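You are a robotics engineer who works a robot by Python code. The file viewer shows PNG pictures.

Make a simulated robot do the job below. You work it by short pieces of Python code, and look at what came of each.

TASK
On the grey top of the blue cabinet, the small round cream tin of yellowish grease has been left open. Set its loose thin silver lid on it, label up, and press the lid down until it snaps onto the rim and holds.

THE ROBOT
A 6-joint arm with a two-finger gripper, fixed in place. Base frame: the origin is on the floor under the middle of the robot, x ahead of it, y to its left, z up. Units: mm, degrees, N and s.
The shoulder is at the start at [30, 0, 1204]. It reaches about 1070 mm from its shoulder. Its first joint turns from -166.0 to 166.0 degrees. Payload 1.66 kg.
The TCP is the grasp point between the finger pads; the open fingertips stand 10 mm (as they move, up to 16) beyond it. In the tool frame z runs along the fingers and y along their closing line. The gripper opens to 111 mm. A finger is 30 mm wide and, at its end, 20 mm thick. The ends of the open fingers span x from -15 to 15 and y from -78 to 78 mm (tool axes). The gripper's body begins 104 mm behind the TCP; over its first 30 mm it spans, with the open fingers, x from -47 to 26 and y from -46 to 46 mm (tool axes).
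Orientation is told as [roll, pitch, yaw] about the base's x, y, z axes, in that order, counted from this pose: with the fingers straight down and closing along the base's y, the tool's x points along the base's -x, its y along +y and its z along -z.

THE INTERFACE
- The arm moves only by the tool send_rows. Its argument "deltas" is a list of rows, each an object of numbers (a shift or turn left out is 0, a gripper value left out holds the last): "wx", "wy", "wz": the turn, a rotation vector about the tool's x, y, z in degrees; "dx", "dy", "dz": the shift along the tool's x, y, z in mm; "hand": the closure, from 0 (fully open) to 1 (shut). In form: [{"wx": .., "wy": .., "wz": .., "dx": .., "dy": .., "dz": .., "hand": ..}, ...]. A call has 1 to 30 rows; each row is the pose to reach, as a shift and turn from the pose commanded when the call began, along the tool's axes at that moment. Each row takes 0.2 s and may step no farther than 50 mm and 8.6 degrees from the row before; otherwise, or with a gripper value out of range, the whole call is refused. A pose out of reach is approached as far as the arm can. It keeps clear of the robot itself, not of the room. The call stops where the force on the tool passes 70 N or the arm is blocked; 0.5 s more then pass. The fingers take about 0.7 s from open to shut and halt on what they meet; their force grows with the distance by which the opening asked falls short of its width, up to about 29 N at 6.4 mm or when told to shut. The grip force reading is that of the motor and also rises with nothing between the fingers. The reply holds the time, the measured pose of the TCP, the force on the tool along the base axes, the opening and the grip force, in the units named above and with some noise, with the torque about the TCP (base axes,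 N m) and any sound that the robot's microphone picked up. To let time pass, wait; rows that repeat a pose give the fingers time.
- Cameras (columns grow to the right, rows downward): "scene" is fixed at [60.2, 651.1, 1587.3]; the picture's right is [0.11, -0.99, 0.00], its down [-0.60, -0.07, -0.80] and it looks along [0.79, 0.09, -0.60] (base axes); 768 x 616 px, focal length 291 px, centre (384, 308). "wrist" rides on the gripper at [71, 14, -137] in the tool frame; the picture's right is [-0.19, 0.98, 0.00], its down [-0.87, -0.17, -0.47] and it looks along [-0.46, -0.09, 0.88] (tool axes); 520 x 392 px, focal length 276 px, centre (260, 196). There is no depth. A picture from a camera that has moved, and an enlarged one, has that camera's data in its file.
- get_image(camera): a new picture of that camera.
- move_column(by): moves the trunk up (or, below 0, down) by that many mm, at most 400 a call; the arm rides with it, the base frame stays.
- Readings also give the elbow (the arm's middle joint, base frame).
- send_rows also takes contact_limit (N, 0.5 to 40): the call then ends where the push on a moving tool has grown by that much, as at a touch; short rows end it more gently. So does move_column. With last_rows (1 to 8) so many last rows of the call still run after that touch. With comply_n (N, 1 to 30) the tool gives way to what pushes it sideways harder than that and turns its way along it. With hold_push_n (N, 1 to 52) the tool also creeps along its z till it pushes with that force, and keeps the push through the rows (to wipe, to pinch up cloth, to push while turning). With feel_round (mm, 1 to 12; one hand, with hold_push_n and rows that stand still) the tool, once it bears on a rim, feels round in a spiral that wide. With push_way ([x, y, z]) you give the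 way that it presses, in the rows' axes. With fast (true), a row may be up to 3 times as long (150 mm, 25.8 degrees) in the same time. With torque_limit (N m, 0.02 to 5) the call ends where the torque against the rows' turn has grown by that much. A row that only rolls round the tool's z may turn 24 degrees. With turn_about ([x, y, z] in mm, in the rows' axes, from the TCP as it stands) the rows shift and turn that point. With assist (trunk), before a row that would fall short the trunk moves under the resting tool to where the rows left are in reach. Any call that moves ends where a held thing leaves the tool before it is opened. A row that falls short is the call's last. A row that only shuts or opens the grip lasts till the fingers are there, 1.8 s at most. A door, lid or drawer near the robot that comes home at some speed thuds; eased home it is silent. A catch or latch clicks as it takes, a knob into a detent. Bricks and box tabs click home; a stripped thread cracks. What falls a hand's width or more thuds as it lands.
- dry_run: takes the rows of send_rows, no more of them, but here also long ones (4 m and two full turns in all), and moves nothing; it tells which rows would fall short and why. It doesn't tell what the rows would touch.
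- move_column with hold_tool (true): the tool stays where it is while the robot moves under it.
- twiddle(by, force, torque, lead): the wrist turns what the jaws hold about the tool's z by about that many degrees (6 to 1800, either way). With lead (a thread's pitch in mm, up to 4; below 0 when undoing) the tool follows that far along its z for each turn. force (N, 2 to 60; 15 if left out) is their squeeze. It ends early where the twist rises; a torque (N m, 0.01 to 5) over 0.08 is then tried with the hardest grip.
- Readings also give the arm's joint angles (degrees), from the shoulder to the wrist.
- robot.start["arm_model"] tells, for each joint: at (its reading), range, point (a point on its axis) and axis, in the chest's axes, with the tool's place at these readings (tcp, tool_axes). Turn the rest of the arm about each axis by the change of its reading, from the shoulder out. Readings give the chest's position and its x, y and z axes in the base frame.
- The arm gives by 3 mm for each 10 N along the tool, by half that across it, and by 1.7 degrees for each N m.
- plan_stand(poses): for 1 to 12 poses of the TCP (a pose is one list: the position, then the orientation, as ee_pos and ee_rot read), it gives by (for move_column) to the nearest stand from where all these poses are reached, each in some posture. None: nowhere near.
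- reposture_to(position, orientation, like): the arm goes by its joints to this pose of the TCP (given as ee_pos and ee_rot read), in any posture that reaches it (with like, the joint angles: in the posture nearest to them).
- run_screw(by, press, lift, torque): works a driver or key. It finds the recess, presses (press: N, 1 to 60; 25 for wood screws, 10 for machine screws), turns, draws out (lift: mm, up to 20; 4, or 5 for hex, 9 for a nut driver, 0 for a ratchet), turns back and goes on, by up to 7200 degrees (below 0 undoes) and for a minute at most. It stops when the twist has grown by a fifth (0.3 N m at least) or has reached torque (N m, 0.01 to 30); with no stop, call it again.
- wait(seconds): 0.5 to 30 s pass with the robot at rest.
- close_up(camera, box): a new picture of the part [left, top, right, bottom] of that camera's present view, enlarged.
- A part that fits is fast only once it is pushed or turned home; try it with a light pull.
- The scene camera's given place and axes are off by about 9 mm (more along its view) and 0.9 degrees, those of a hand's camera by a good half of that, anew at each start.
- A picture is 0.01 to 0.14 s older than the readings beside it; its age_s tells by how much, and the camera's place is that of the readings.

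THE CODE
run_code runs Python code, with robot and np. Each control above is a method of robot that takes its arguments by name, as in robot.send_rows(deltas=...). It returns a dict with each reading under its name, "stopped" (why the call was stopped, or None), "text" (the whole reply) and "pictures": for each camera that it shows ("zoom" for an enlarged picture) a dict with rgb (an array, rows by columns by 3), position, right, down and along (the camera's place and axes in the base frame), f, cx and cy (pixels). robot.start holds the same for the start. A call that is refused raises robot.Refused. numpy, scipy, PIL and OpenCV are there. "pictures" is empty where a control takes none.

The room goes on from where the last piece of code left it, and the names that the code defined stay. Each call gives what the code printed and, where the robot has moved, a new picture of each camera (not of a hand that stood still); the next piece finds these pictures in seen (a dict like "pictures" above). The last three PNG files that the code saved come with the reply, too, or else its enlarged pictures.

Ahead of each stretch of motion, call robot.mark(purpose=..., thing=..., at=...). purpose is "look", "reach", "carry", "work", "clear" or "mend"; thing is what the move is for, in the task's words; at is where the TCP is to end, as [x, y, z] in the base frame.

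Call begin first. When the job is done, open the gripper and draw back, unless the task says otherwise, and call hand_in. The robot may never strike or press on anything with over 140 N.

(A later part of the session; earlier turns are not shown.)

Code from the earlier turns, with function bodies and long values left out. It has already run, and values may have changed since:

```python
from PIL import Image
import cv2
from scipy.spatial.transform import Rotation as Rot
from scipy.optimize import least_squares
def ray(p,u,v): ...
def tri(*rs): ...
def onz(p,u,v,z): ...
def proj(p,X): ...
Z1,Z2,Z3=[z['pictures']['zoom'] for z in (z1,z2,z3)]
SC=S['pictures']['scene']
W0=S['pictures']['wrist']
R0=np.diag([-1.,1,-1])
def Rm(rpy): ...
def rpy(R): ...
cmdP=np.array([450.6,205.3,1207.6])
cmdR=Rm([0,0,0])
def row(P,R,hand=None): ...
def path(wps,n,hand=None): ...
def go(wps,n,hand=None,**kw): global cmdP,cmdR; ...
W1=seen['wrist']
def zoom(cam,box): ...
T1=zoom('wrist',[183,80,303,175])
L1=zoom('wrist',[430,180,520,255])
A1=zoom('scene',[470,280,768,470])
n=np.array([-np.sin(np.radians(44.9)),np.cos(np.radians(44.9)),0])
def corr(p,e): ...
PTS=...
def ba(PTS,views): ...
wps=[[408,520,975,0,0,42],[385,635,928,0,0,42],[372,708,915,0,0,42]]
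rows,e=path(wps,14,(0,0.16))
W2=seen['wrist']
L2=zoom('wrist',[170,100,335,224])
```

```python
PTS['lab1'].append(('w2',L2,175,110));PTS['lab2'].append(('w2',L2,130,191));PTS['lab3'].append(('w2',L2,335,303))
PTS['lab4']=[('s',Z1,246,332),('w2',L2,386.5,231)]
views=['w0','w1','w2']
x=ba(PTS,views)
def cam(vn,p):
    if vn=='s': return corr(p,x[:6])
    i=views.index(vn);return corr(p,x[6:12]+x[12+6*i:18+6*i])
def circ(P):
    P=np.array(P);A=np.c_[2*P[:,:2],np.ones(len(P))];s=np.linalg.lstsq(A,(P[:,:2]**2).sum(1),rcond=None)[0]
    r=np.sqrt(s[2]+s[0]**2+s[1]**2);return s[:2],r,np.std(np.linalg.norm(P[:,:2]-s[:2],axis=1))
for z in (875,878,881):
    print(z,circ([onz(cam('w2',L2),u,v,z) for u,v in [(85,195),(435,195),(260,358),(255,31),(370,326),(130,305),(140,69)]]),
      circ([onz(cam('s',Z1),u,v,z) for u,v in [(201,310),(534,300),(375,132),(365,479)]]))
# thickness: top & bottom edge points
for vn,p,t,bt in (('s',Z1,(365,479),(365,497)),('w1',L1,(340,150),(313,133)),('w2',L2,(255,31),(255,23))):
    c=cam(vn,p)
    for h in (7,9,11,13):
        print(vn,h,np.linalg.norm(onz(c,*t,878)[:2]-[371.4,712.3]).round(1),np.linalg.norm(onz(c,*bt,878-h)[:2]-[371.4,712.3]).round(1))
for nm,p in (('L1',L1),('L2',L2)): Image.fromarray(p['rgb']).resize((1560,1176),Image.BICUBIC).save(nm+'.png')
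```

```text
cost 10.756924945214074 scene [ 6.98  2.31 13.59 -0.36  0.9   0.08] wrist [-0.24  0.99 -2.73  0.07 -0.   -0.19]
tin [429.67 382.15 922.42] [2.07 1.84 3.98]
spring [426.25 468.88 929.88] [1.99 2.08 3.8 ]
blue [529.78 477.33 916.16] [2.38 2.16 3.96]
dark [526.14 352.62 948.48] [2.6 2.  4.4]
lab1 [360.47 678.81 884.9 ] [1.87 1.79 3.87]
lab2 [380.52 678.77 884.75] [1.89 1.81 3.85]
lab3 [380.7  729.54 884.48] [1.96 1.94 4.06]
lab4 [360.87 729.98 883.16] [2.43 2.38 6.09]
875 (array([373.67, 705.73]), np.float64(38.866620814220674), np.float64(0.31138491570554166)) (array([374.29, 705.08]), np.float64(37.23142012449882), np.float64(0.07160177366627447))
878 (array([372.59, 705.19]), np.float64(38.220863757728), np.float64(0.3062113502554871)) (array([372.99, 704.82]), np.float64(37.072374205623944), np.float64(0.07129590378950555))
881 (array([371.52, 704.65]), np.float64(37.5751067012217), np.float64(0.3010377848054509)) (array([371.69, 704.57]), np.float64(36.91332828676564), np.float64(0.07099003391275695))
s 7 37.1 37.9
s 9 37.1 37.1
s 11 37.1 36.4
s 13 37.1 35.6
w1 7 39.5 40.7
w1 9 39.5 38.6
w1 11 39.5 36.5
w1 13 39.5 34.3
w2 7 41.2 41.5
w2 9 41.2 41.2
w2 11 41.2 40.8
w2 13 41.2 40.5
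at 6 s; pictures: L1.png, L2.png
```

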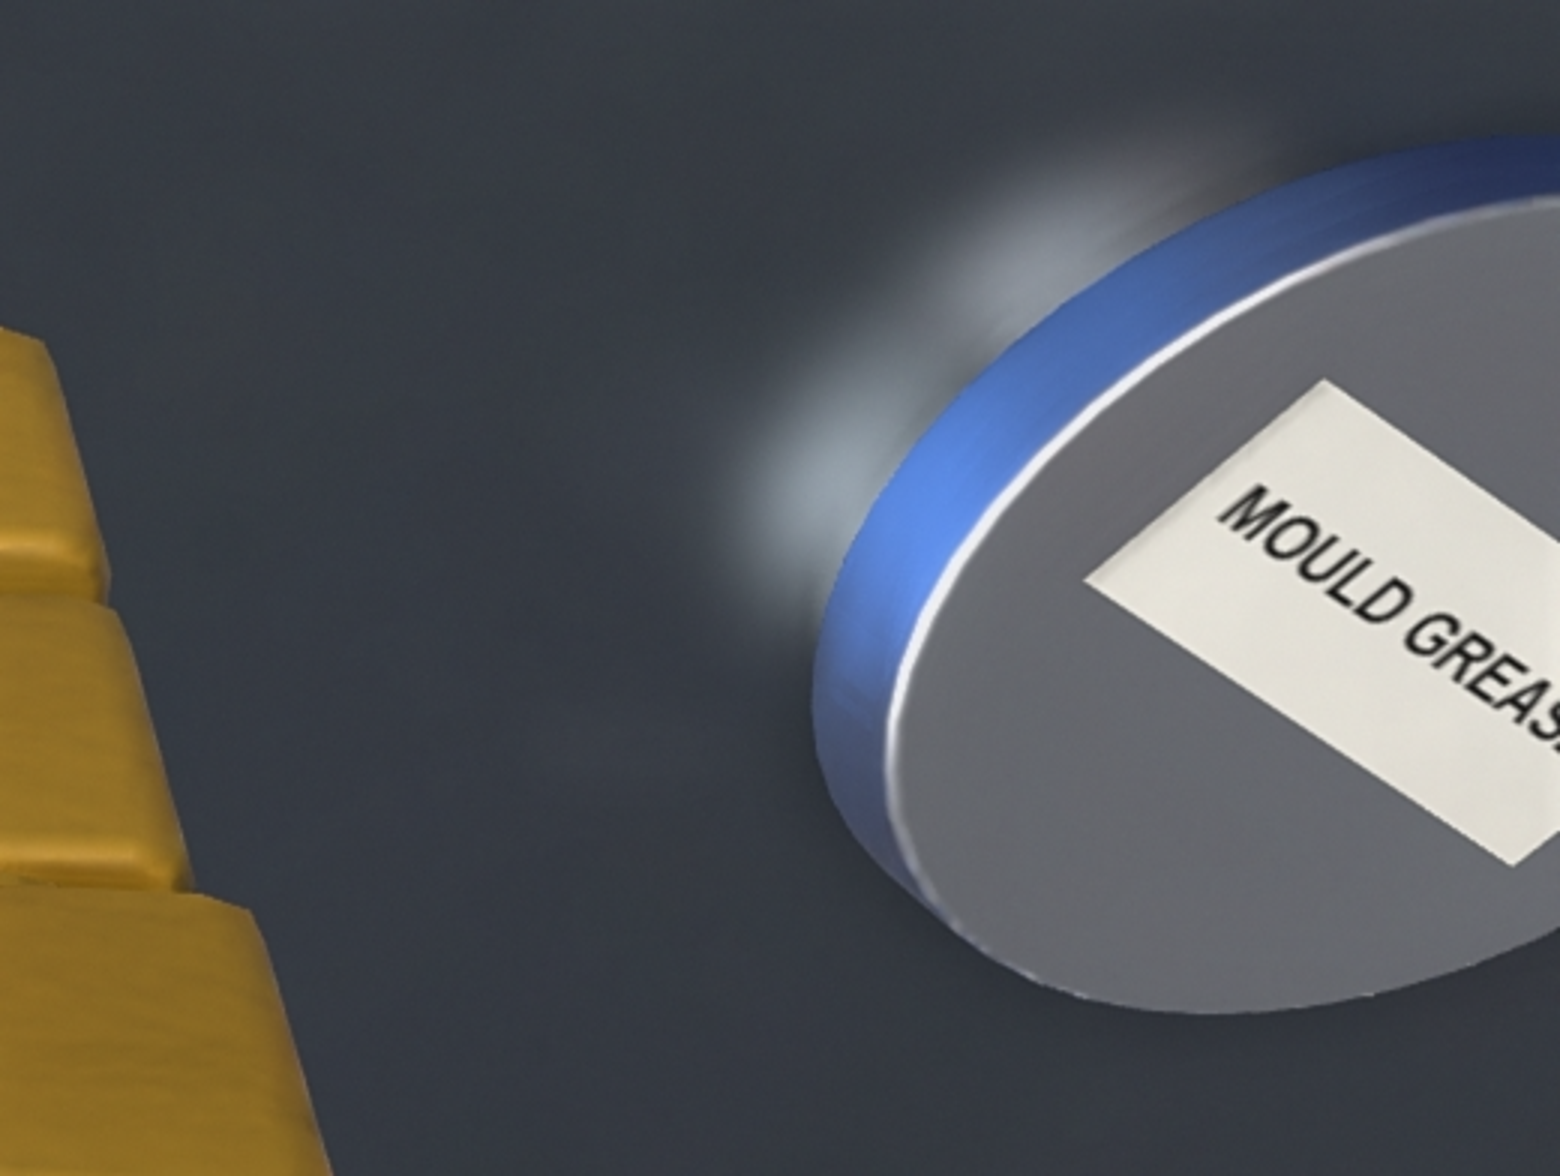

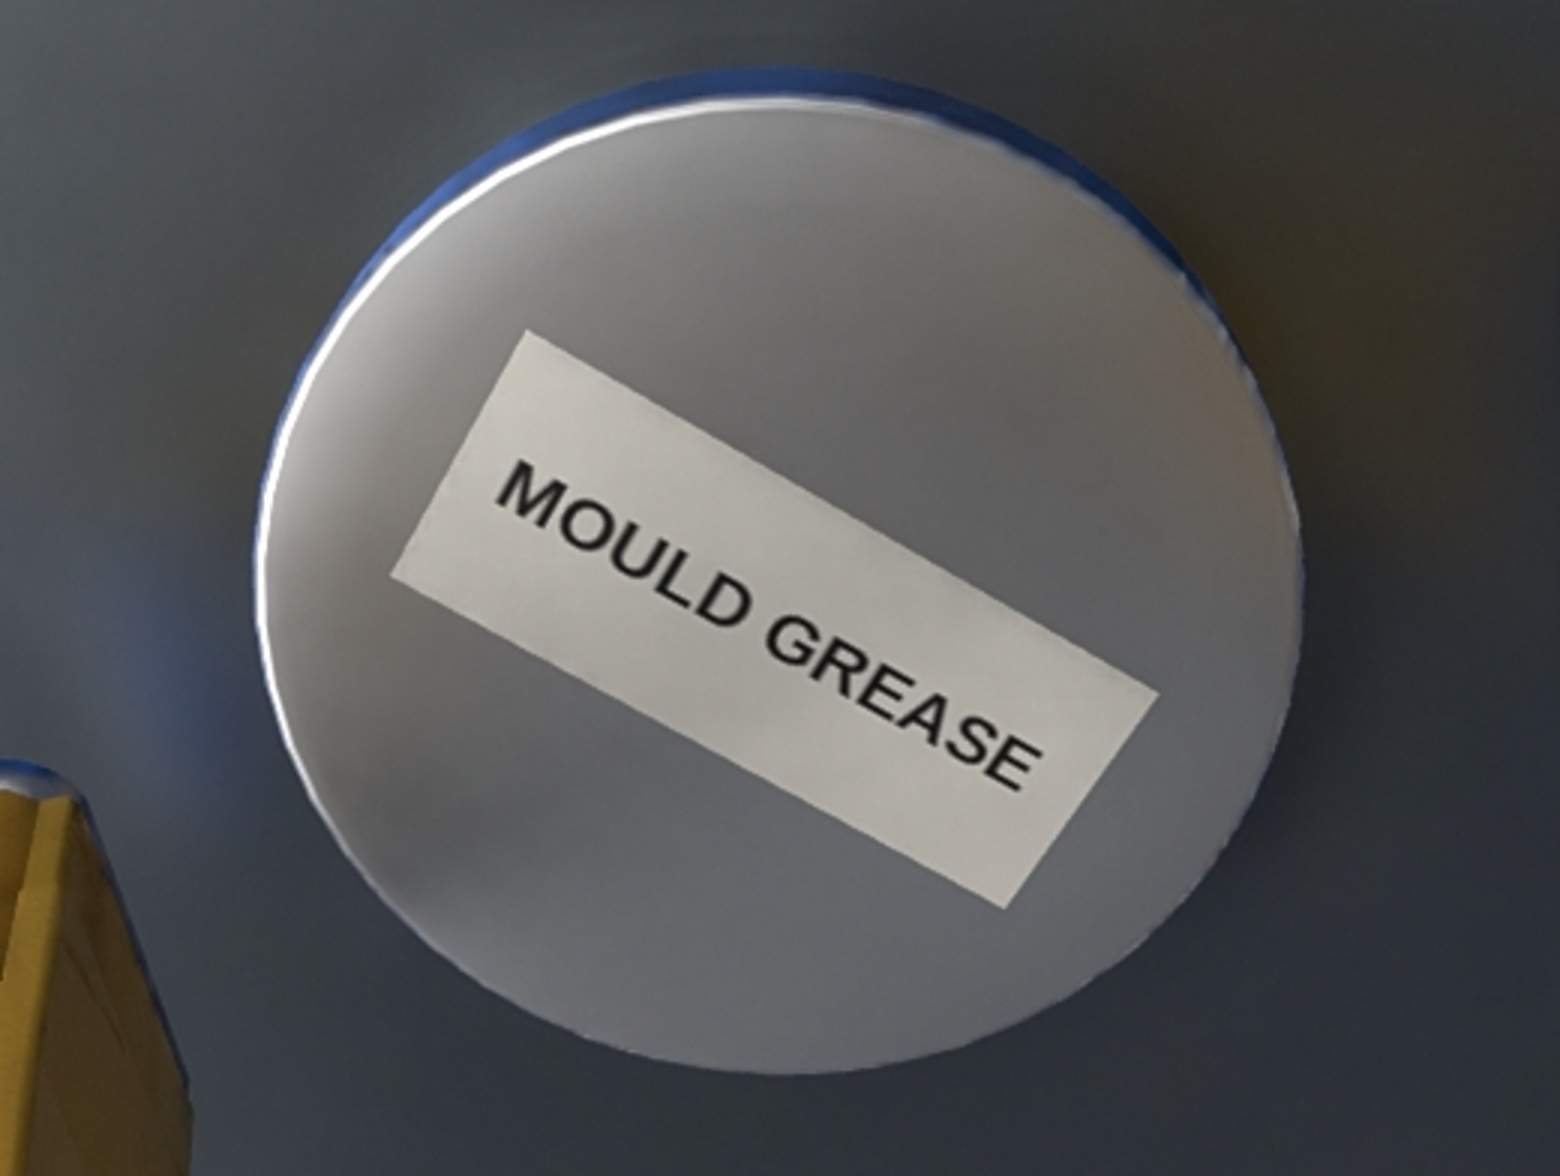

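```python
robot.mark(purpose='reach',thing='loose silver lid',at=[370.6,704.3,889])
zs=[911,906,901,897]+list(np.arange(895,879,-1.3))
rows=[]
for i,z in enumerate(zs):
    a=min(1,(i+1)/3)
    rows.append(row([cmdP[0]+(370.5-cmdP[0])*a,cmdP[1]+(703.3-cmdP[1])*a,z],cmdR))
print(robot.dry_run(deltas=rows)['text'])
r3=robot.send_rows(deltas=rows,contact_limit=3)
print(r3['text'])
```

```text
every row is in reach
time: 8.3
ee_pos: [371.5, 703.4, 893.7]
ee_rot: [0.1, 0.2, 42.0]
ft_force: [-0.3, 0.3, 0.5]
moment: [-0.04, -0.02, -0.02]
grip_width: 93.5
grip_force: 0.8
joint angles: [-64.1, 77.9, 0.0, 113.7, 0.1, 90.1, 22.2]
elbow: [190.1, 327.6, 1281.5]
joints allow a turn about the tool's z of: [150.0, -190.0]
trunk travel left (down, up): [-201.0, 389.0]
chest position: [-0.7, -0.3, 1203.9]
chest axes: [[1.0, 0.0, 0.0], [0.0, 1.0, 0.0], [0.0, 0.0, 1.0]]
stopped in row 8: the force on the tool changed by as much as was asked; the commanded pose now lies on the row's line, as far along as the tool got
at 8 s; pictures: scene, wrist
```

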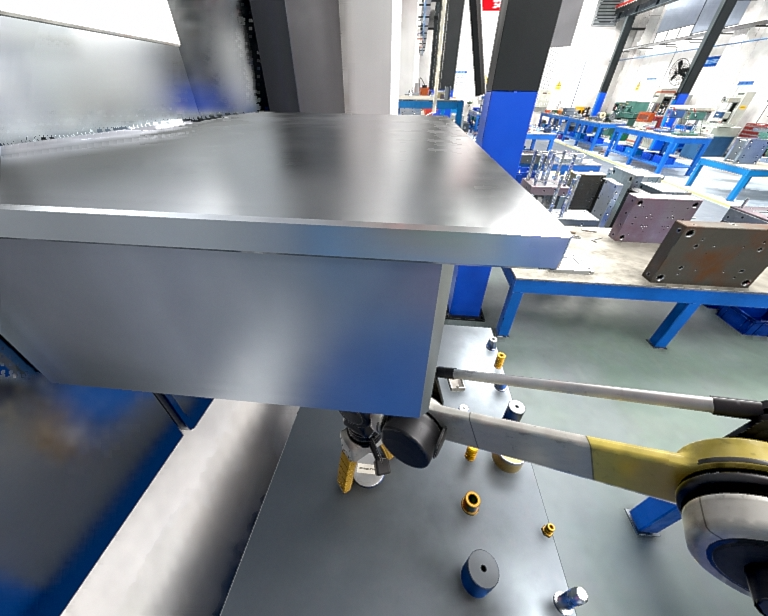

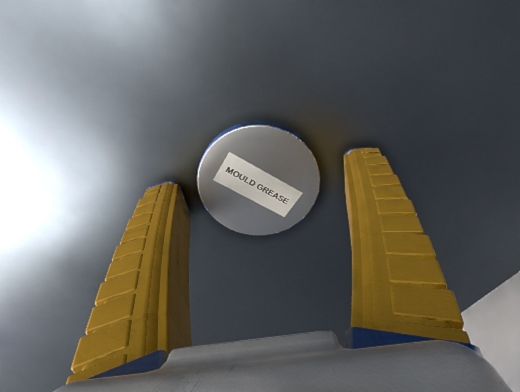

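```python
cmdP=np.array([370.5,703.3,893.7])
W3=seen['wrist']
L3=zoom('wrist',[175,115,340,239])
F3=zoom('wrist',[130,80,400,283])
A3=zoom('scene',[325,440,405,505])
def label_corners(p,guess):
    g=cv2.cvtColor(p['rgb'],cv2.COLOR_RGB2GRAY).astype(float)
    from scipy.ndimage import map_coordinates,gaussian_filter
    g=gaussian_filter(g,0.8)
    G=np.array(guess,float);c=G.mean(0);lines=[]
    for i in range(4):
        a,b_=G[i],G[(i+1)%4];t=(b_-a)/np.linalg.norm(b_-a);n=np.array([t[1],-t[0]])
        if n@(a-c)<0:n=-n
        P=[]
        for s in np.linspace(.15,.85,25):
            q=a+(b_-a)*s;ds=np.arange(-7,7.01,.1);pp=q[None]+ds[:,None]*n
            v=map_coordinates(g,[pp[:,1]-.5,pp[:,0]-.5],order=3);k=np.argmin(np.gradient(v));P.append(pp[k])
        l=cv2.fitLine(np.array(P,np.float32),cv2.DIST_HUBER,0,.01,.01).ravel();lines.append(l)
    out=[]
    for i in range(4):
        l1,l2=lines[i-1],lines[i];s=np.linalg.solve(np.c_[l1[:2],-l2[:2]],l2[2:]-l1[2:]);out.append(l1[2:]+s[0]*l1[:2])
    return np.array(out)
c2=label_corners(L2,[(175,110),(130,191),(335,303),(386.5,231)]);print(c2)
cs=label_corners(Z1,[(477,358),(487,261),(262,237),(246,332)]);print(cs)
def w2z(W,Z,pts): return (np.array(pts,float)-[W['cx'],W['cy']])/W['f']*Z['f']+[Z['cx'],Z['cy']]
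c3=label_corners(L3,w2z(W3,L3,[(229,152),(213,180),(285,218),(303,193)]));print(c3)
print(W3['position'],L3['position'])
```

```text
[[175.44 109.73]
 [129.98 192.05]
 [334.85 303.09]
 [386.48 231.26]]
[[476.88 358.29]
 [487.23 260.99]
 [261.46 236.74]
 [245.68 332.49]]
[[171.1  116.99]
 [120.1  205.12]
 [344.72 322.44]
 [402.94 246.59]]
[ 309.3  667.4 1031.2] [ 309.3  667.4 1031.2]
at 8 s; pictures: 049_zoom.png, 050_zoom.png, 051_zoom.png
```

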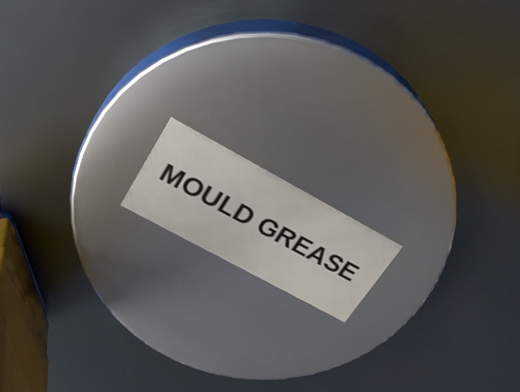

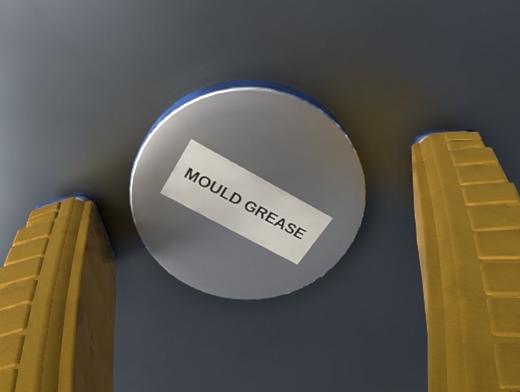

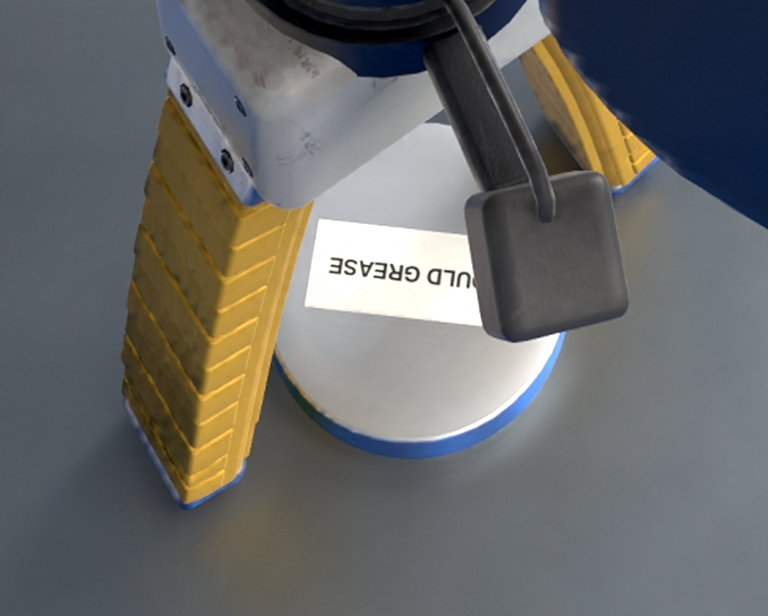

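```python
FL=zoom('wrist',[130,165,210,225]);FR=zoom('wrist',[325,135,405,195])
for nm,p in (('FL',FL),('FR',FR)):
    im=np.clip((p['rgb']/255.)**0.6*255*1.2,0,255).astype(np.uint8)
    Image.fromarray(im).resize((1040,784),Image.BICUBIC).save(nm+'.png')
```

```text
at 8 s; pictures: FL.png, FR.png
```

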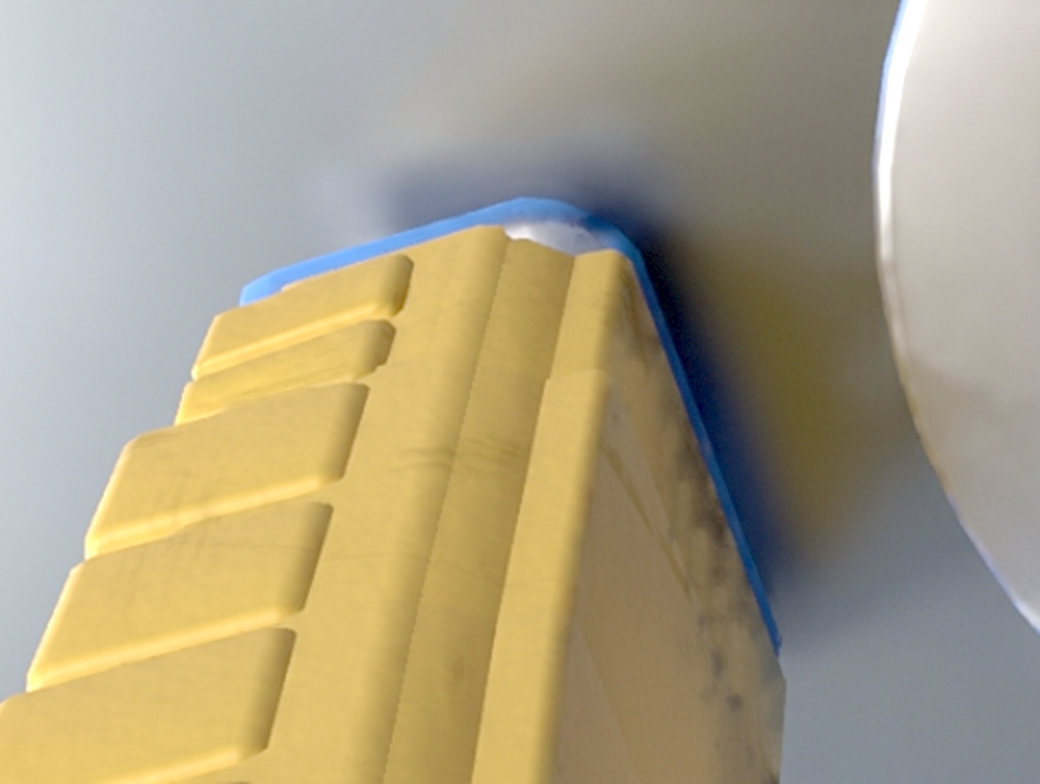

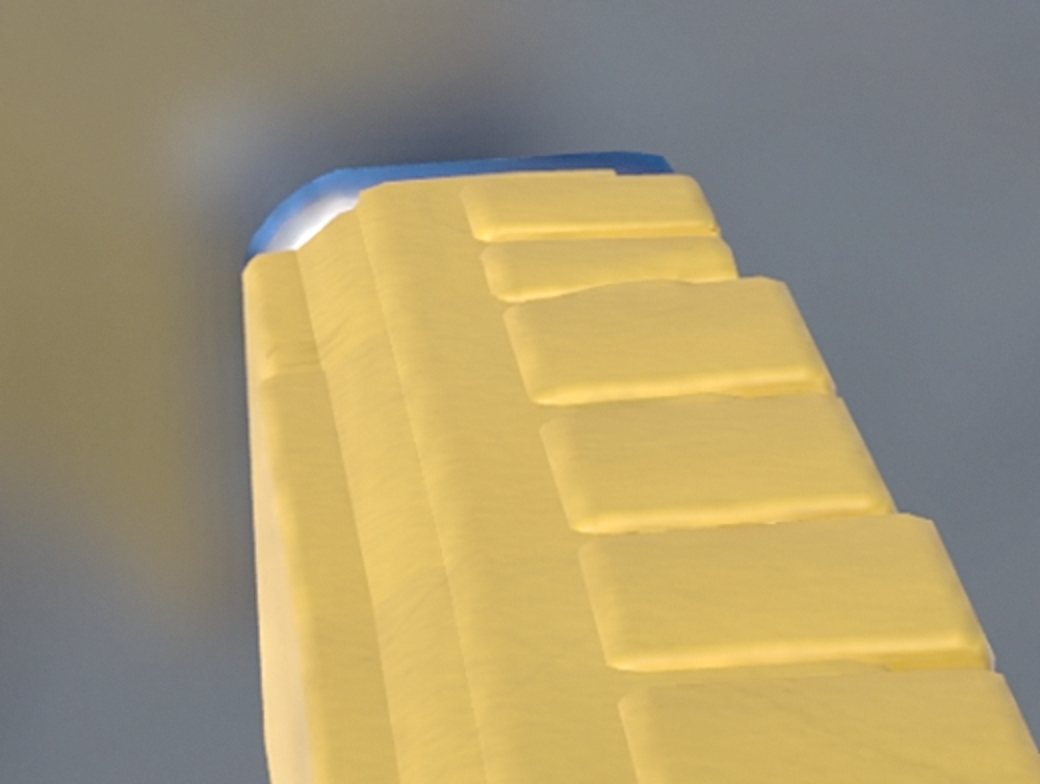

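```python
P3=np.array([371.2,703.5,893.7]);R3=Rm([0,0.2,42])
def tool(P,Pt=None,Rt=None):
    Pt=P3 if Pt is None else Pt;Rt=R3 if Rt is None else Rt
    return Rt.T@(np.array(P)-Pt)
for zt in (872,876,880):
    c=W3
    a=tool(onz(c,*w2z(FL,W3,[(575/2,256/2)])[0],zt+2.5));b_=tool(onz(c,*w2z(FR,W3,[(297/2,251/2)])[0],zt+2.5))
    e1=tool(onz(FL,640/2,255/2,zt+.5));e2=tool(onz(FL,781/2,645/2,zt+.5));e3=tool(onz(FR,247/2,255/2,zt+.5))
    lc=np.mean([tool(onz(L3,*q,zt+9)) for q in c3],0)
    ci=circ([tool(onz(L3,u,v,zt+9)) for u,v in [(71,212),(456,212),(265,380),(258,32)]])
    print(zt,'pad',a,b_,(a+b_)/2,'edge',e1,e2,e3,'lid',lc,ci)
```

```text
872 pad [  6.63 -52.37  19.22] [ 5.99 55.55 19.22] [ 6.31  1.59 19.22] edge [  5.26 -50.09  21.22] [-17.53 -50.2   21.14] [ 5.41 53.78 21.22] lid [-1.73 -0.06 12.69] (array([-1.28,  0.09]), np.float64(36.655603708082154), np.float64(0.032326980452399276))
876 pad [  8.26 -50.66  15.23] [ 7.64 54.5  15.23] [ 7.95  1.92 15.23] edge [  6.91 -48.46  17.22] [-15.31 -48.57  17.15] [ 7.05 52.8  17.22] lid [0.2  0.33 8.7 ] (array([0.63, 0.47]), np.float64(35.67942251745415), np.float64(0.03146607551358597))
880 pad [  9.9  -48.95  11.23] [ 9.29 53.45 11.23] [ 9.59  2.25 11.23] edge [  8.55 -46.83  13.23] [-13.09 -46.93  13.15] [ 8.7  51.81 13.23] lid [2.12 0.72 4.71] (array([2.55, 0.86]), np.float64(34.703241326826124), np.float64(0.03060517057474074))
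at 8 s; pictures: none, as the robot has not moved
```

```python
tgt=cmdP+cmdR@np.array([4.7,-1.7,-3.0])
robot.mark(purpose='reach',thing='loose silver lid',at=[float(v) for v in tgt])
rows=[row(cmdP+cmdR@np.array([2,-.7,-2.5]),cmdR,0.16),row(tgt,cmdR,0.22),row(tgt,cmdR,0.30),row(tgt,cmdR,0.36),row(tgt,cmdR,0.425)]
r4=robot.send_rows(deltas=rows);print(r4['text']);cmdP=tgt
L4=zoom('wrist',[160,100,370,258])
A4=zoom('scene',[325,440,405,505])
```

```text
time: 10.1
ee_pos: [369.4, 698.9, 897.6]
ee_rot: [0.0, 0.1, 42.0]
ft_force: [0.2, -0.1, 0.6]
mean force: [0.03, 0.01, 1.1]
moment: [-0.05, -0.06, 0.02]
grip_width: 67.4
grip_force: 16.3
joint angles: [-64.2, 76.1, 0.0, 115.1, -0.1, 90.0, 22.2]
elbow: [187.3, 328.3, 1291.4]
joints allow a turn about the tool's z of: [150.0, -190.0]
trunk travel left (down, up): [-201.0, 389.0]
chest position: [-0.8, -0.3, 1203.9]
chest axes: [[1.0, 0.0, 0.0001], [0.0, 1.0, 0.0], [-0.0001, 0.0, 1.0]]
at 10 s; pictures: scene, wrist, 055_zoom.png, 056_zoom.png
```

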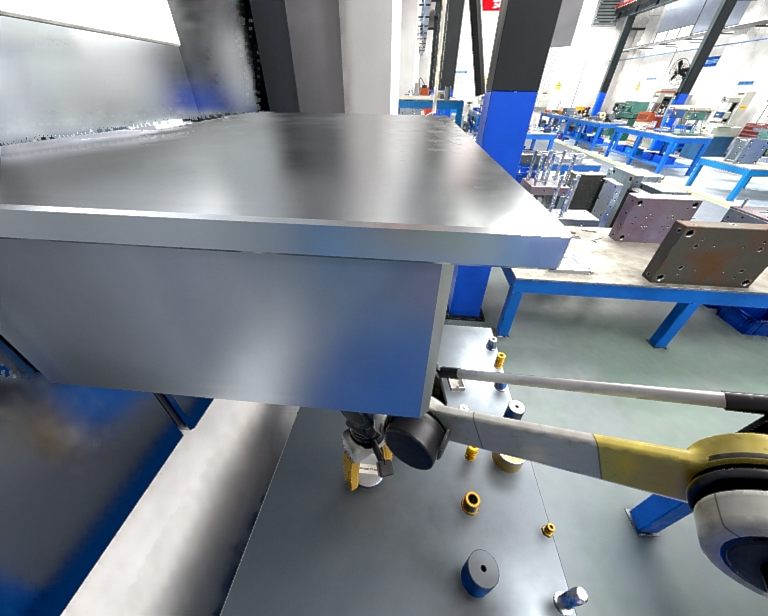

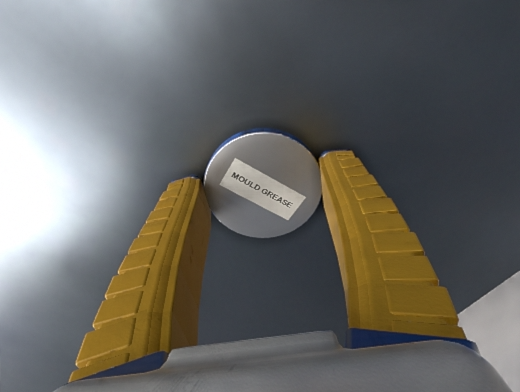

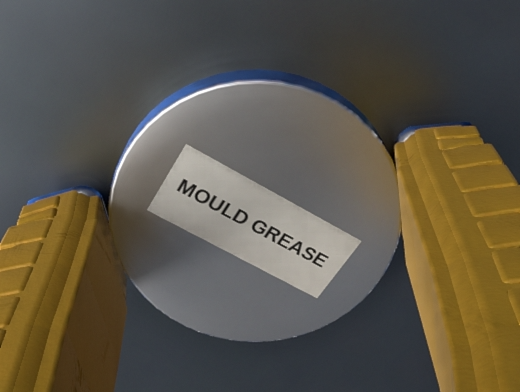

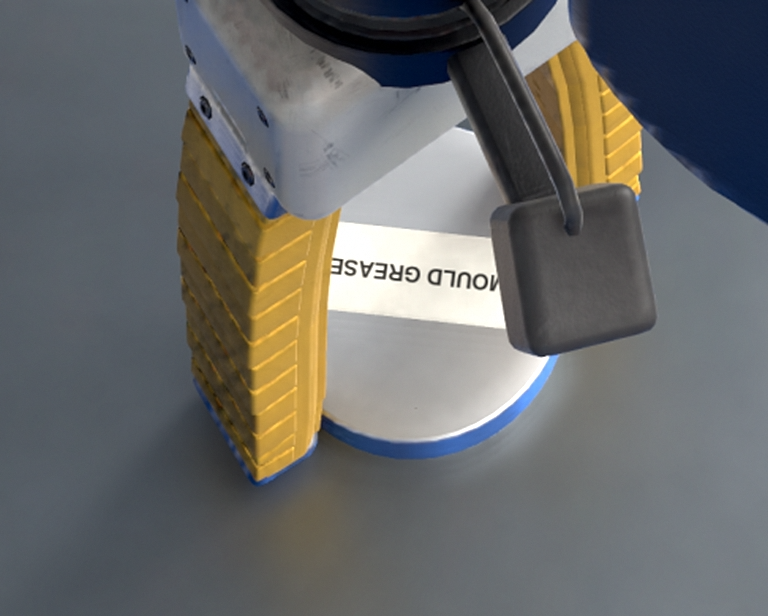

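```python
W4=seen['wrist']
c4=label_corners(L4,[(186,143),(147,210),(317,298),(361,241)])
robot.mark(purpose='carry',thing='loose silver lid, onto the tin of grease',at=[428,380,938])
r5=go([[371,690,914,0,0,42],[386,625,936,0,0,42],[403,530,978,0,0,42],[419,440,980,0,0,42],[428,388,966,0,0,42]],18)
W5=seen['wrist'] if not r5['pictures'] else r5['pictures']['wrist']
L5=zoom('wrist',[160,90,370,248])
A5=zoom('scene',[470,415,560,490])
```

```text
time: 14.0
ee_pos: [427.5, 389.9, 965.3]
ee_rot: [0.1, 0.1, 42.0]
ft_force: [-0.7, -0.1, 0.4]
moment: [-0.02, -0.04, 0.01]
grip_width: 67.4
grip_force: 14.8
joint angles: [-44.3, 40.4, 0.0, 141.9, 0.1, 90.0, 2.4]
elbow: [205.2, 171.6, 1489.0]
joints allow a turn about the tool's z of: [170.0, -170.0]
trunk travel left (down, up): [-201.0, 389.0]
chest position: [-0.7, -0.3, 1203.9]
chest axes: [[1.0, 0.0, 0.0], [0.0, 1.0, 0.0], [0.0, 0.0, 1.0]]
at 14 s; pictures: scene, wrist, 059_zoom.png, 060_zoom.png
```

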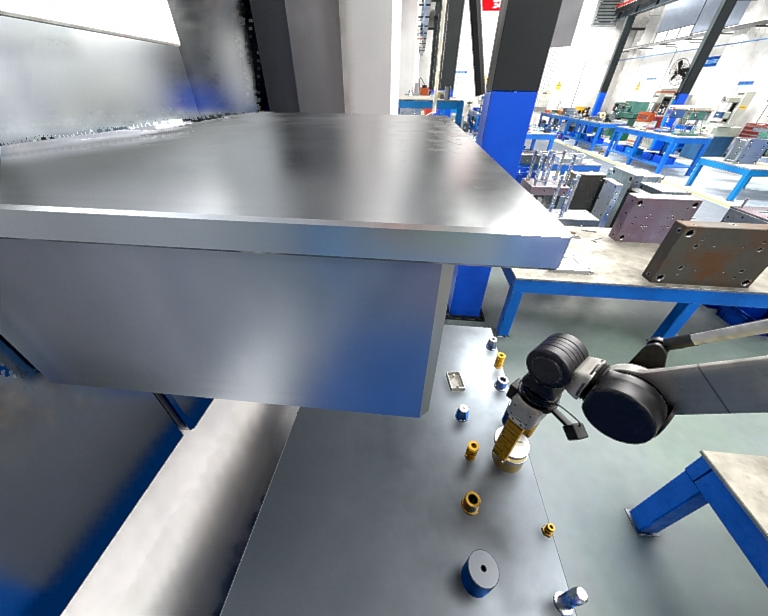

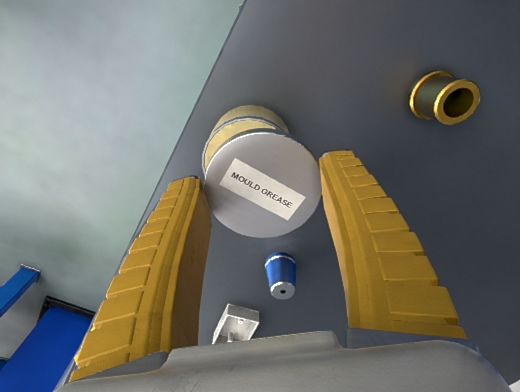

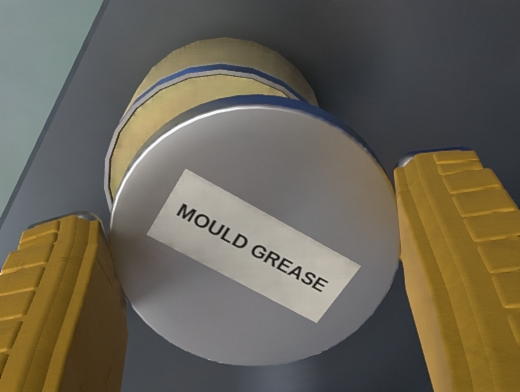

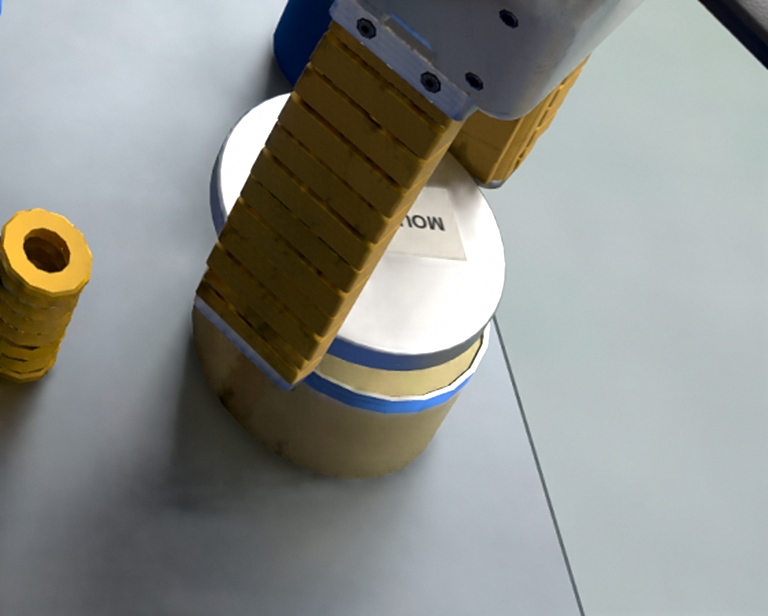

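```python
from scipy.ndimage import map_coordinates,gaussian_filter,gaussian_filter1d
T5=zoom('wrist',[185,98,305,188])
c5=label_corners(L5,[(186,168),(147,235),(317,323),(361,266)])
print('slip',w2z(L5,W5,c5)-w2z(L4,W4,c4))
def ring(C,r,ang): a=np.radians(ang);return np.array(C)+r*np.stack([np.cos(a),np.sin(a),0*a],1)
def ell_from(pts,n=72):
    e=cv2.fitEllipse(np.array(pts,np.float32));a=np.linspace(0,2*np.pi,n,endpoint=False)
    th=np.radians(e[2]);M=np.array([[np.cos(th),-np.sin(th)],[np.sin(th),np.cos(th)]])
    return (M@np.stack([e[1][0]/2*np.cos(a),e[1][1]/2*np.sin(a)])).T+e[0]
def refine(p,Q,mode,rng=6,sig=1.5,keep=None):
    im=p['rgb'].astype(float);Q=np.array(Q);c=Q.mean(0)
    T=np.roll(Q,-1,0)-np.roll(Q,1,0);N=np.stack([T[:,1],-T[:,0]],1);N/=np.linalg.norm(N,axis=1)[:,None]
    N*=np.sign(((Q-c)*N).sum(1))[:,None];out=[]
    ds=np.arange(-rng-6,rng+6.01,.2);ok=np.abs(ds)<=rng
    for q,n in zip(Q,N):
        if keep is not None and not keep(q):continue
        t=np.array([-n[1],n[0]]);v=0
        for s in (-2,-1,0,1,2):
            pp=q+ds[:,None]*n+s*t
            v=v+np.stack([map_coordinates(im[...,k],[pp[:,1]-.5,pp[:,0]-.5],order=1,mode='nearest') for k in range(3)],1)/5
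        if mode=='ridge': sc=-gaussian_filter1d(v.min(1),sig/.2,order=2)
        elif mode=='fall': sc=-gaussian_filter1d(v[:,0],sig/.2,order=1)
        else: sc=np.linalg.norm(gaussian_filter1d(v,sig/.2,order=1,axis=0),axis=1)
        k=np.argmax(np.where(ok,sc,-1e9));out.append(q+ds[k]*n)
    return np.array(out)
def guess(p,pts,z):
    c,r,_=circ([onz(p,u,v,z) for u,v in pts]);return proj(p,ring([c[0],c[1],z],r,np.arange(0,360,4)))
def over(p,Qs,s=2):
    im=cv2.resize(p['rgb'],None,fx=s,fy=s,interpolation=cv2.INTER_CUBIC)
    for Q,col in zip(Qs,[(255,0,0),(0,255,0),(255,0,255),(0,255,255)]):
        for q in Q: cv2.circle(im,(int(q[0]*s),int(q[1]*s)),2,col,-1)
    return im
E={}
E['T1']=refine(T1,guess(T1,[(99,215),(421,215),(258,51),(265,369)],927),'ridge',sig=2)
E['Z3']=refine(Z3,guess(Z3,[(153,220),(391,170),(300,64),(245,322)],927),'ridge',sig=1.5)
E['Z2']=refine(Z2,guess(Z2,[(256,225),(552,320),(350,137),(455,413)],927),'ridge',sig=1.5)
E['T5']=refine(T5,guess(T5,w2z(L5,T5,[(107,175),(140,99),(220,71),(285,90)]),927),'ridge',sig=2.5,keep=lambda q:np.linalg.norm((w2z(T5,L5,[q])[0]-[257,230])/[153,144])>1)
E['L5']=refine(L5,guess(L5,[(110,235),(401,235),(255,104),(258,366)],957),'fall',rng=4,sig=1,keep=lambda q:abs(q[0]-256)<122)
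E['A5']=refine(A5,guess(A5,[(221,180),(505,265),(400,354),(285,94)],957),'fall',rng=5,sig=1,keep=lambda q:(q[0]<285 and q[1]<205) or (q[0]>345 and q[1]>200))
E['Z1']=refine(Z1,guess(Z1,[(201,310),(534,300),(375,132),(365,479)],889),'fall',rng=4,sig=1)
E['L2']=refine(L2,guess(L2,[(85,195),(435,195),(260,358),(255,31)],889),'fall',rng=4,sig=1)
E['L3']=refine(L3,guess(L3,[(71,212),(456,212),(265,380),(258,32)],889),'fall',rng=4,sig=1)
Image.fromarray(np.vstack([np.hstack([over(T1,[E['T1']]),over(Z3,[E['Z3']])]),np.hstack([over(T5,[E['T5']]),over(L5,[E['L5']])])])).save('o1.png')
Image.fromarray(np.hstack([over(Z2,[E['Z2']],1),over(A5,[E['A5']],1)])).save('o2.png')
```

```text
slip [[-0.16 -0.05]
 [-0.12 -0.12]
 [-0.14 -0.01]
 [-0.18 -0.  ]]
at 14 s; pictures: o2.png
```

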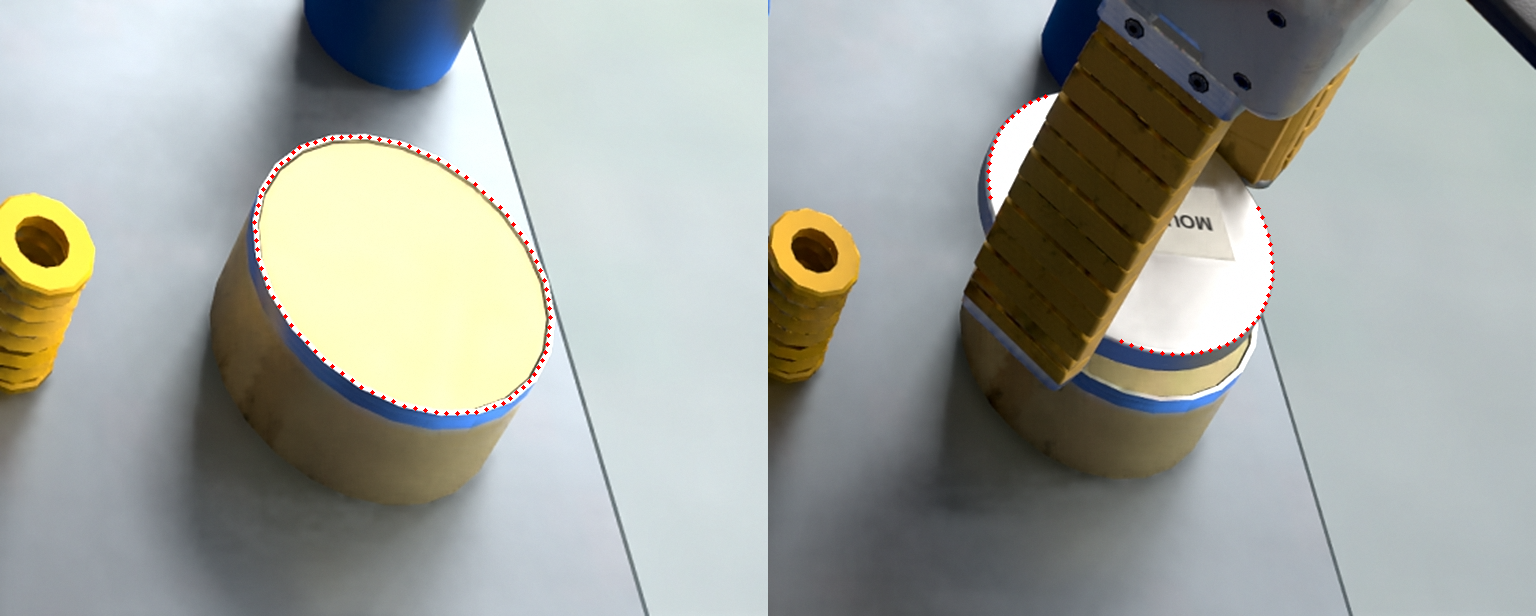

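```python
Image.open('o1.png').resize((1400,1055)).save('o1s.png')
for i,k in enumerate(['lab1','lab2','lab3','lab4']):
    PTS[k]=[o for o in PTS[k] if o[0]=='w1']+[('s',Z1,*cs[i]),('w2',L2,*c2[i]),('w3',L3,*c3[i])]
PTS.pop('tin',None)
PTS['h1']=[('s',A5,467,260),('w5',L5,*c5[0])]
PTS['blue']=PTS['blue'][:3]+[('w5',W5,283,291.5)]
CIR={'tin':('t',[('w1',T1,E['T1']),('w0',Z3,E['Z3']),('s',Z2,E['Z2']),('w5',T5,E['T5'])]),
     'lid0':('l',[('s',Z1,E['Z1']),('w2',L2,E['L2']),('w3',L3,E['L3'])]),
     'lid5':('l',[('s',A5,E['A5']),('w5',L5,E['L5'])])}
C0={'tin':[428,381,927],'lid0':[369,702,889],'lid5':[428,391,957]}
def onzN(c,Q,z):
    D=c['along']+np.outer((Q[:,0]-c['cx'])/c['f'],c['right'])+np.outer((Q[:,1]-c['cy'])/c['f'],c['down'])
    return c['position']+D*((z-c['position'][2])/D[:,2])[:,None]
def ba2(views,zprior=1.5):
    names=list(PTS);cn=list(CIR);nv=len(views);o=12+6*nv;oc=o+3*len(names)
    X0=[tri(*[ray(p,u,v) for _,p,u,v in PTS[k]])[0] for k in names]
    def cam_(x,vn,p):
        if vn=='s': return corr(p,x[:6])
        i=views.index(vn);return corr(p,x[6:12]+x[12+6*i:18+6*i])
    def f(x):
        r=[x[:3]/[5,5,10],x[3:6]/.55,x[6:9]/[3,3,5],x[9:12]/.3]
        for i in range(nv): r+=[x[12+6*i:15+6*i]/.4,x[15+6*i:18+6*i]/.08]
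        for j,k in enumerate(names):
            for vn,p,u,v in PTS[k]:
                r.append((proj(cam_(x,vn,p),x[o+3*j:o+3+3*j])-[u,v])/(0.7 if p['f']<300 else 0.2*p['f']/280))
        for j,k in enumerate(cn):
            C=x[oc+3*j:oc+3+3*j];rad=x[-2] if CIR[k][0]=='t' else x[-1]
            for vn,p,Q in CIR[k][1]:
                d=np.linalg.norm(onzN(cam_(x,vn,p),Q,C[2])-C,axis=1)-rad
                r.append(d/.6)
        r.append([(x[oc+5]-889.5)/zprior])
        return np.concatenate(r)
    s=least_squares(f,np.r_[np.zeros(o),np.concatenate(X0),np.concatenate([C0[k] for k in cn]),32,34.5],loss='soft_l1')
    print('cost',s.cost,'scene',s.x[:6],'wrist',s.x[6:12],'radii',s.x[-2:])
    out={k:s.x[o+3*j:o+3+3*j] for j,k in enumerate(names)};out.update({k:s.x[oc+3*j:oc+3+3*j] for j,k in enumerate(cn)})
    for k in out:print(k,out[k])
    print(s.x[12:o].reshape(-1,6))
    return s.x,out
views=['w0','w1','w2','w3','w5']
x,out=ba2(views,100);print(out['tin']-out['lid5'])
x,out=ba2(views);print(out['tin']-out['lid5'])
```

```text
cost 411.93480972296175 scene [ 3.37  4.63 16.71 -0.23  1.21 -0.25] wrist [-1.41  0.13 -7.9  -0.22  0.07 -0.09] radii [33.4  36.12]
spring [425.55 468.9  932.4 ]
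blue [865.23 826.39 359.09]
dark [526.01 352.8  951.63]
lab1 [358.99 676.8  890.84]
lab2 [379.08 676.77 890.8 ]
lab3 [379.03 726.88 891.01]
lab4 [359.05 727.02 890.78]
h1 [419.03 366.59 959.91]
tin [431.32 382.37 926.14]
lid0 [368.67 701.77 890.83]
lid5 [428.69 391.64 959.93]
[[ 0.01 -0.07 -0.   -0.01 -0.02  0.01]
 [-0.13 -0.11 -0.01 -0.01  0.03 -0.05]
 [-0.15  0.31  0.17 -0.03 -0.01 -0.01]
 [ 0.51 -0.1  -0.27 -0.01  0.05  0.02]
 [-0.08  0.03  0.05  0.05 -0.05  0.02]]
[  2.63  -9.26 -33.79]
cost 411.9608402176632 scene [ 3.26  5.44 17.55 -0.24  1.21 -0.25] wrist [-1.39 -0.28 -6.75 -0.21  0.07 -0.09] radii [33.41 36.12]
spring [425.66 468.99 931.15]
blue [865.01 826.38 358.12]
dark [526.14 352.88 950.37]
lab1 [359.09 676.91 889.6 ]
lab2 [379.19 676.88 889.56]
lab3 [379.14 727.   889.76]
lab4 [359.15 727.13 889.53]
h1 [419.15 366.68 958.67]
tin [431.43 382.46 924.89]
lid0 [368.78 701.89 889.59]
lid5 [428.8  391.72 958.69]
[[ 0.02 -0.07 -0.   -0.01 -0.02  0.02]
 [-0.14 -0.1  -0.01 -0.01  0.03 -0.05]
 [-0.15  0.31  0.18 -0.03 -0.01 -0.01]
 [ 0.52 -0.11 -0.26 -0.01  0.05  0.02]
 [-0.09  0.02  0.04  0.05 -0.05  0.02]]
[  2.63  -9.27 -33.79]
at 14 s; pictures: o1s.png
```

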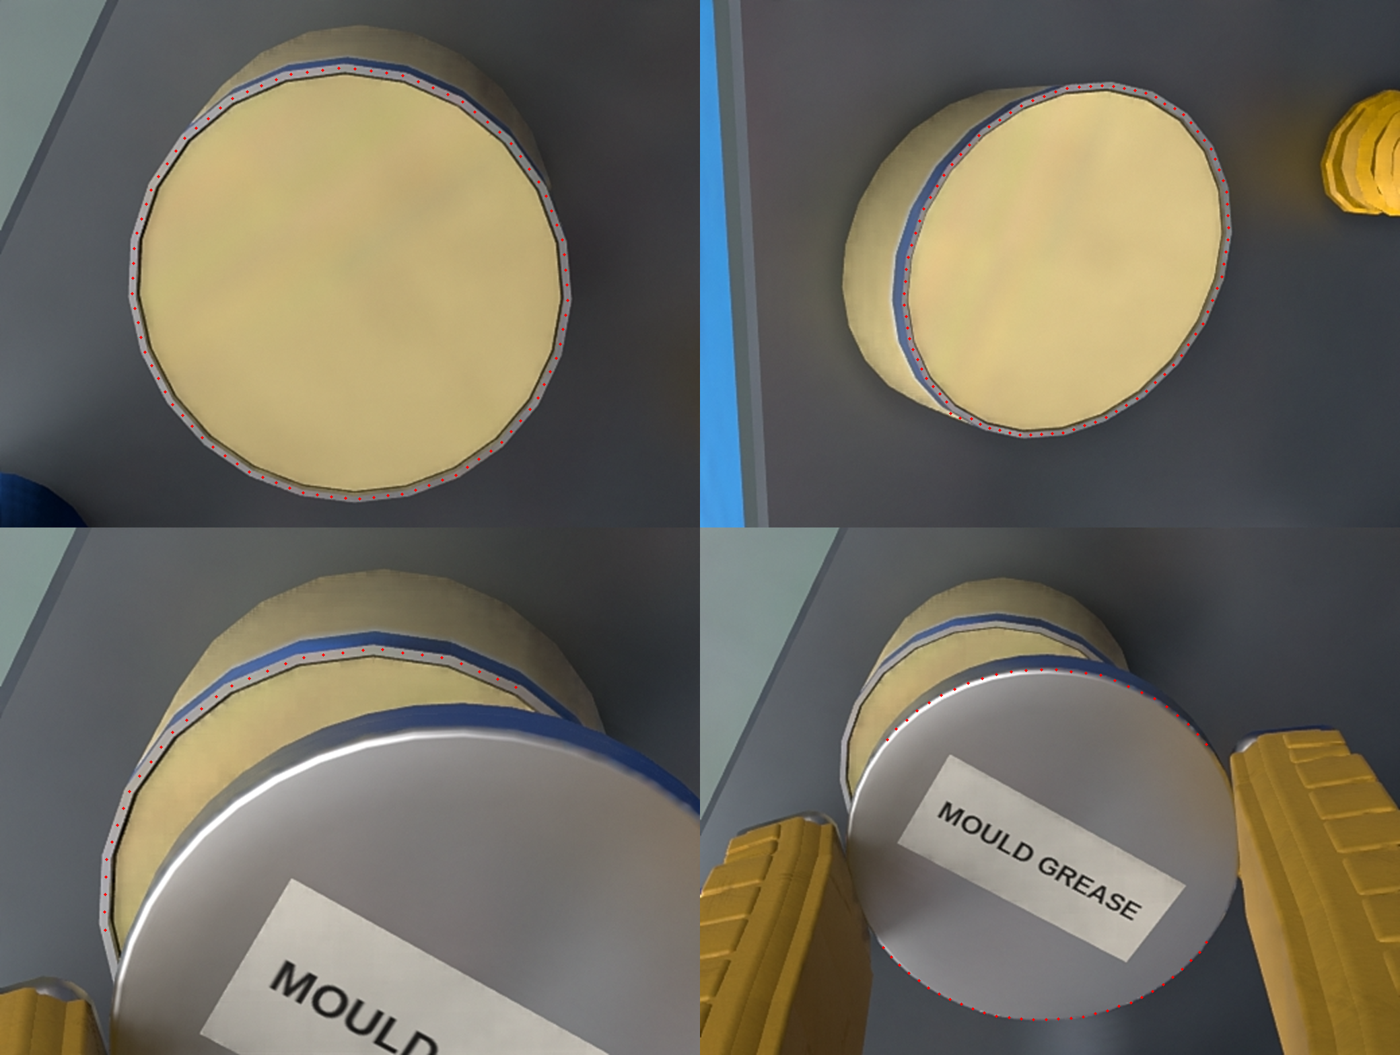

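```python
W5=robot.get_image(camera='wrist')['pictures']['wrist']
PTS['blue']=PTS['blue'][:3]+[('w5',W5,283,291.5)]
x,out=ba2(views,100);print(out['tin']-out['lid5'])
x,out=ba2(views);print(out['tin']-out['lid5'])
def tcp_from_cam(p):
    C=np.stack([p['right'],p['down'],p['along']],1)
    C0_=np.stack([W0['right'],W0['down'],W0['along']],1)
    R=C@C0_.T@R0
    return np.array(p['position'])-R@np.array([71,14.5,-137]),rpy(R)
for p in (W0,W1,W2,W3,L4,W5): print(tcp_from_cam(p))
```

```text
cost 22.975962639830783 scene [ 1.34  6.41 16.5  -0.11  1.29 -0.31] wrist [-0.73  0.5  -7.95 -0.17  0.1  -0.13] radii [33.4 36.1]
spring [425.2  469.71 932.63]
blue [528.78 477.23 920.75]
dark [525.63 353.59 952.08]
lab1 [358.71 677.39 891.16]
lab2 [378.79 677.38 891.09]
lab3 [378.72 727.45 891.26]
lab4 [358.74 727.57 891.04]
h1 [418.76 367.41 960.03]
tin [431.02 383.17 926.36]
lid0 [368.42 702.37 891.01]
lid5 [428.33 392.47 960.12]
[[ 0.01 -0.05  0.02  0.01 -0.01 -0.  ]
 [-0.01  0.01 -0.01 -0.    0.   -0.  ]
 [-0.24  0.27  0.18 -0.03 -0.02 -0.01]
 [ 0.42 -0.14 -0.28 -0.01  0.04  0.02]
 [-0.09 -0.05  0.03  0.02 -0.01 -0.01]]
[  2.69  -9.3  -33.76]
cost 23.006887715228977 scene [ 1.23  7.38 17.43 -0.12  1.29 -0.31] wrist [-0.71  0.01 -6.66 -0.16  0.1  -0.13] radii [33.41 36.11]
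spring [425.31 469.81 931.21]
blue [528.9  477.32 919.31]
dark [525.76 353.67 950.64]
lab1 [358.82 677.51 889.75]
lab2 [378.9  677.49 889.67]
lab3 [378.83 727.57 889.85]
lab4 [358.85 727.69 889.63]
h1 [418.87 367.5  958.62]
tin [431.13 383.26 924.94]
lid0 [368.52 702.49 889.59]
lid5 [428.44 392.56 958.71]
[[ 0.02 -0.05  0.02  0.01 -0.01 -0.  ]
 [-0.02  0.02 -0.01 -0.    0.   -0.  ]
 [-0.23  0.28  0.18 -0.03 -0.02 -0.01]
 [ 0.42 -0.14 -0.27 -0.01  0.04  0.02]
 [-0.1  -0.06  0.02  0.02 -0.01 -0.01]]
[  2.69  -9.3  -33.76]
(array([ 450.9 ,  206.09, 1207.31]), array([ 0.,  0., -0.]))
(array([ 432.4 ,  400.8 , 1015.89]), array([ 0.01,  0.09, 41.82]))
(array([371.19, 709.9 , 915.45]), array([ 0.07,  0.2 , 41.87]))
(array([371.15, 704.05, 893.91]), array([ 0.18,  0.21, 41.94]))
(array([368.23, 699.44, 898.55]), array([ 0.04,  0.04, 42.01]))
(array([427.66, 389.66, 967.31]), array([ 0.14, -0.04, 41.93]))
at 14 s; pictures: none, as the robot has not moved
```

```python
r6=go([[430.5,379.3,945.5,0,0,42]],5)
W6=robot.get_image(camera='wrist')['pictures']['wrist']
L6=zoom('wrist',[160,90,370,248])
T6=zoom('wrist',[200,98,320,188])
A6=zoom('scene',[470,415,560,490])
print(tcp_from_cam(W6))
```

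```text
time: 15.4
ee_pos: [428.9, 379.1, 945.5]
ee_rot: [0.0, 0.1, 42.0]
ft_force: [-0.2, -0.7, -0.2]
moment: [-0.01, -0.01, 0.01]
grip_width: 67.4
grip_force: 16.1
joint angles: [-43.5, 42.7, 0.0, 145.2, 0.0, 90.0, 1.5]
elbow: [215.0, 176.6, 1477.4]
joints allow a turn about the tool's z of: [170.0, -170.0]
trunk travel left (down, up): [-201.0, 389.0]
chest position: [-0.7, -0.3, 1203.9]
chest axes: [[1.0, 0.0, 0.0], [0.0, 1.0, 0.0], [0.0, 0.0, 1.0]]
(array([430.02, 379.7 , 944.24]), array([ 0.13,  0.03, 41.98]))
at 15 s; pictures: scene, wrist, 066_zoom.png, 067_zoom.png, 068_zoom.png
```

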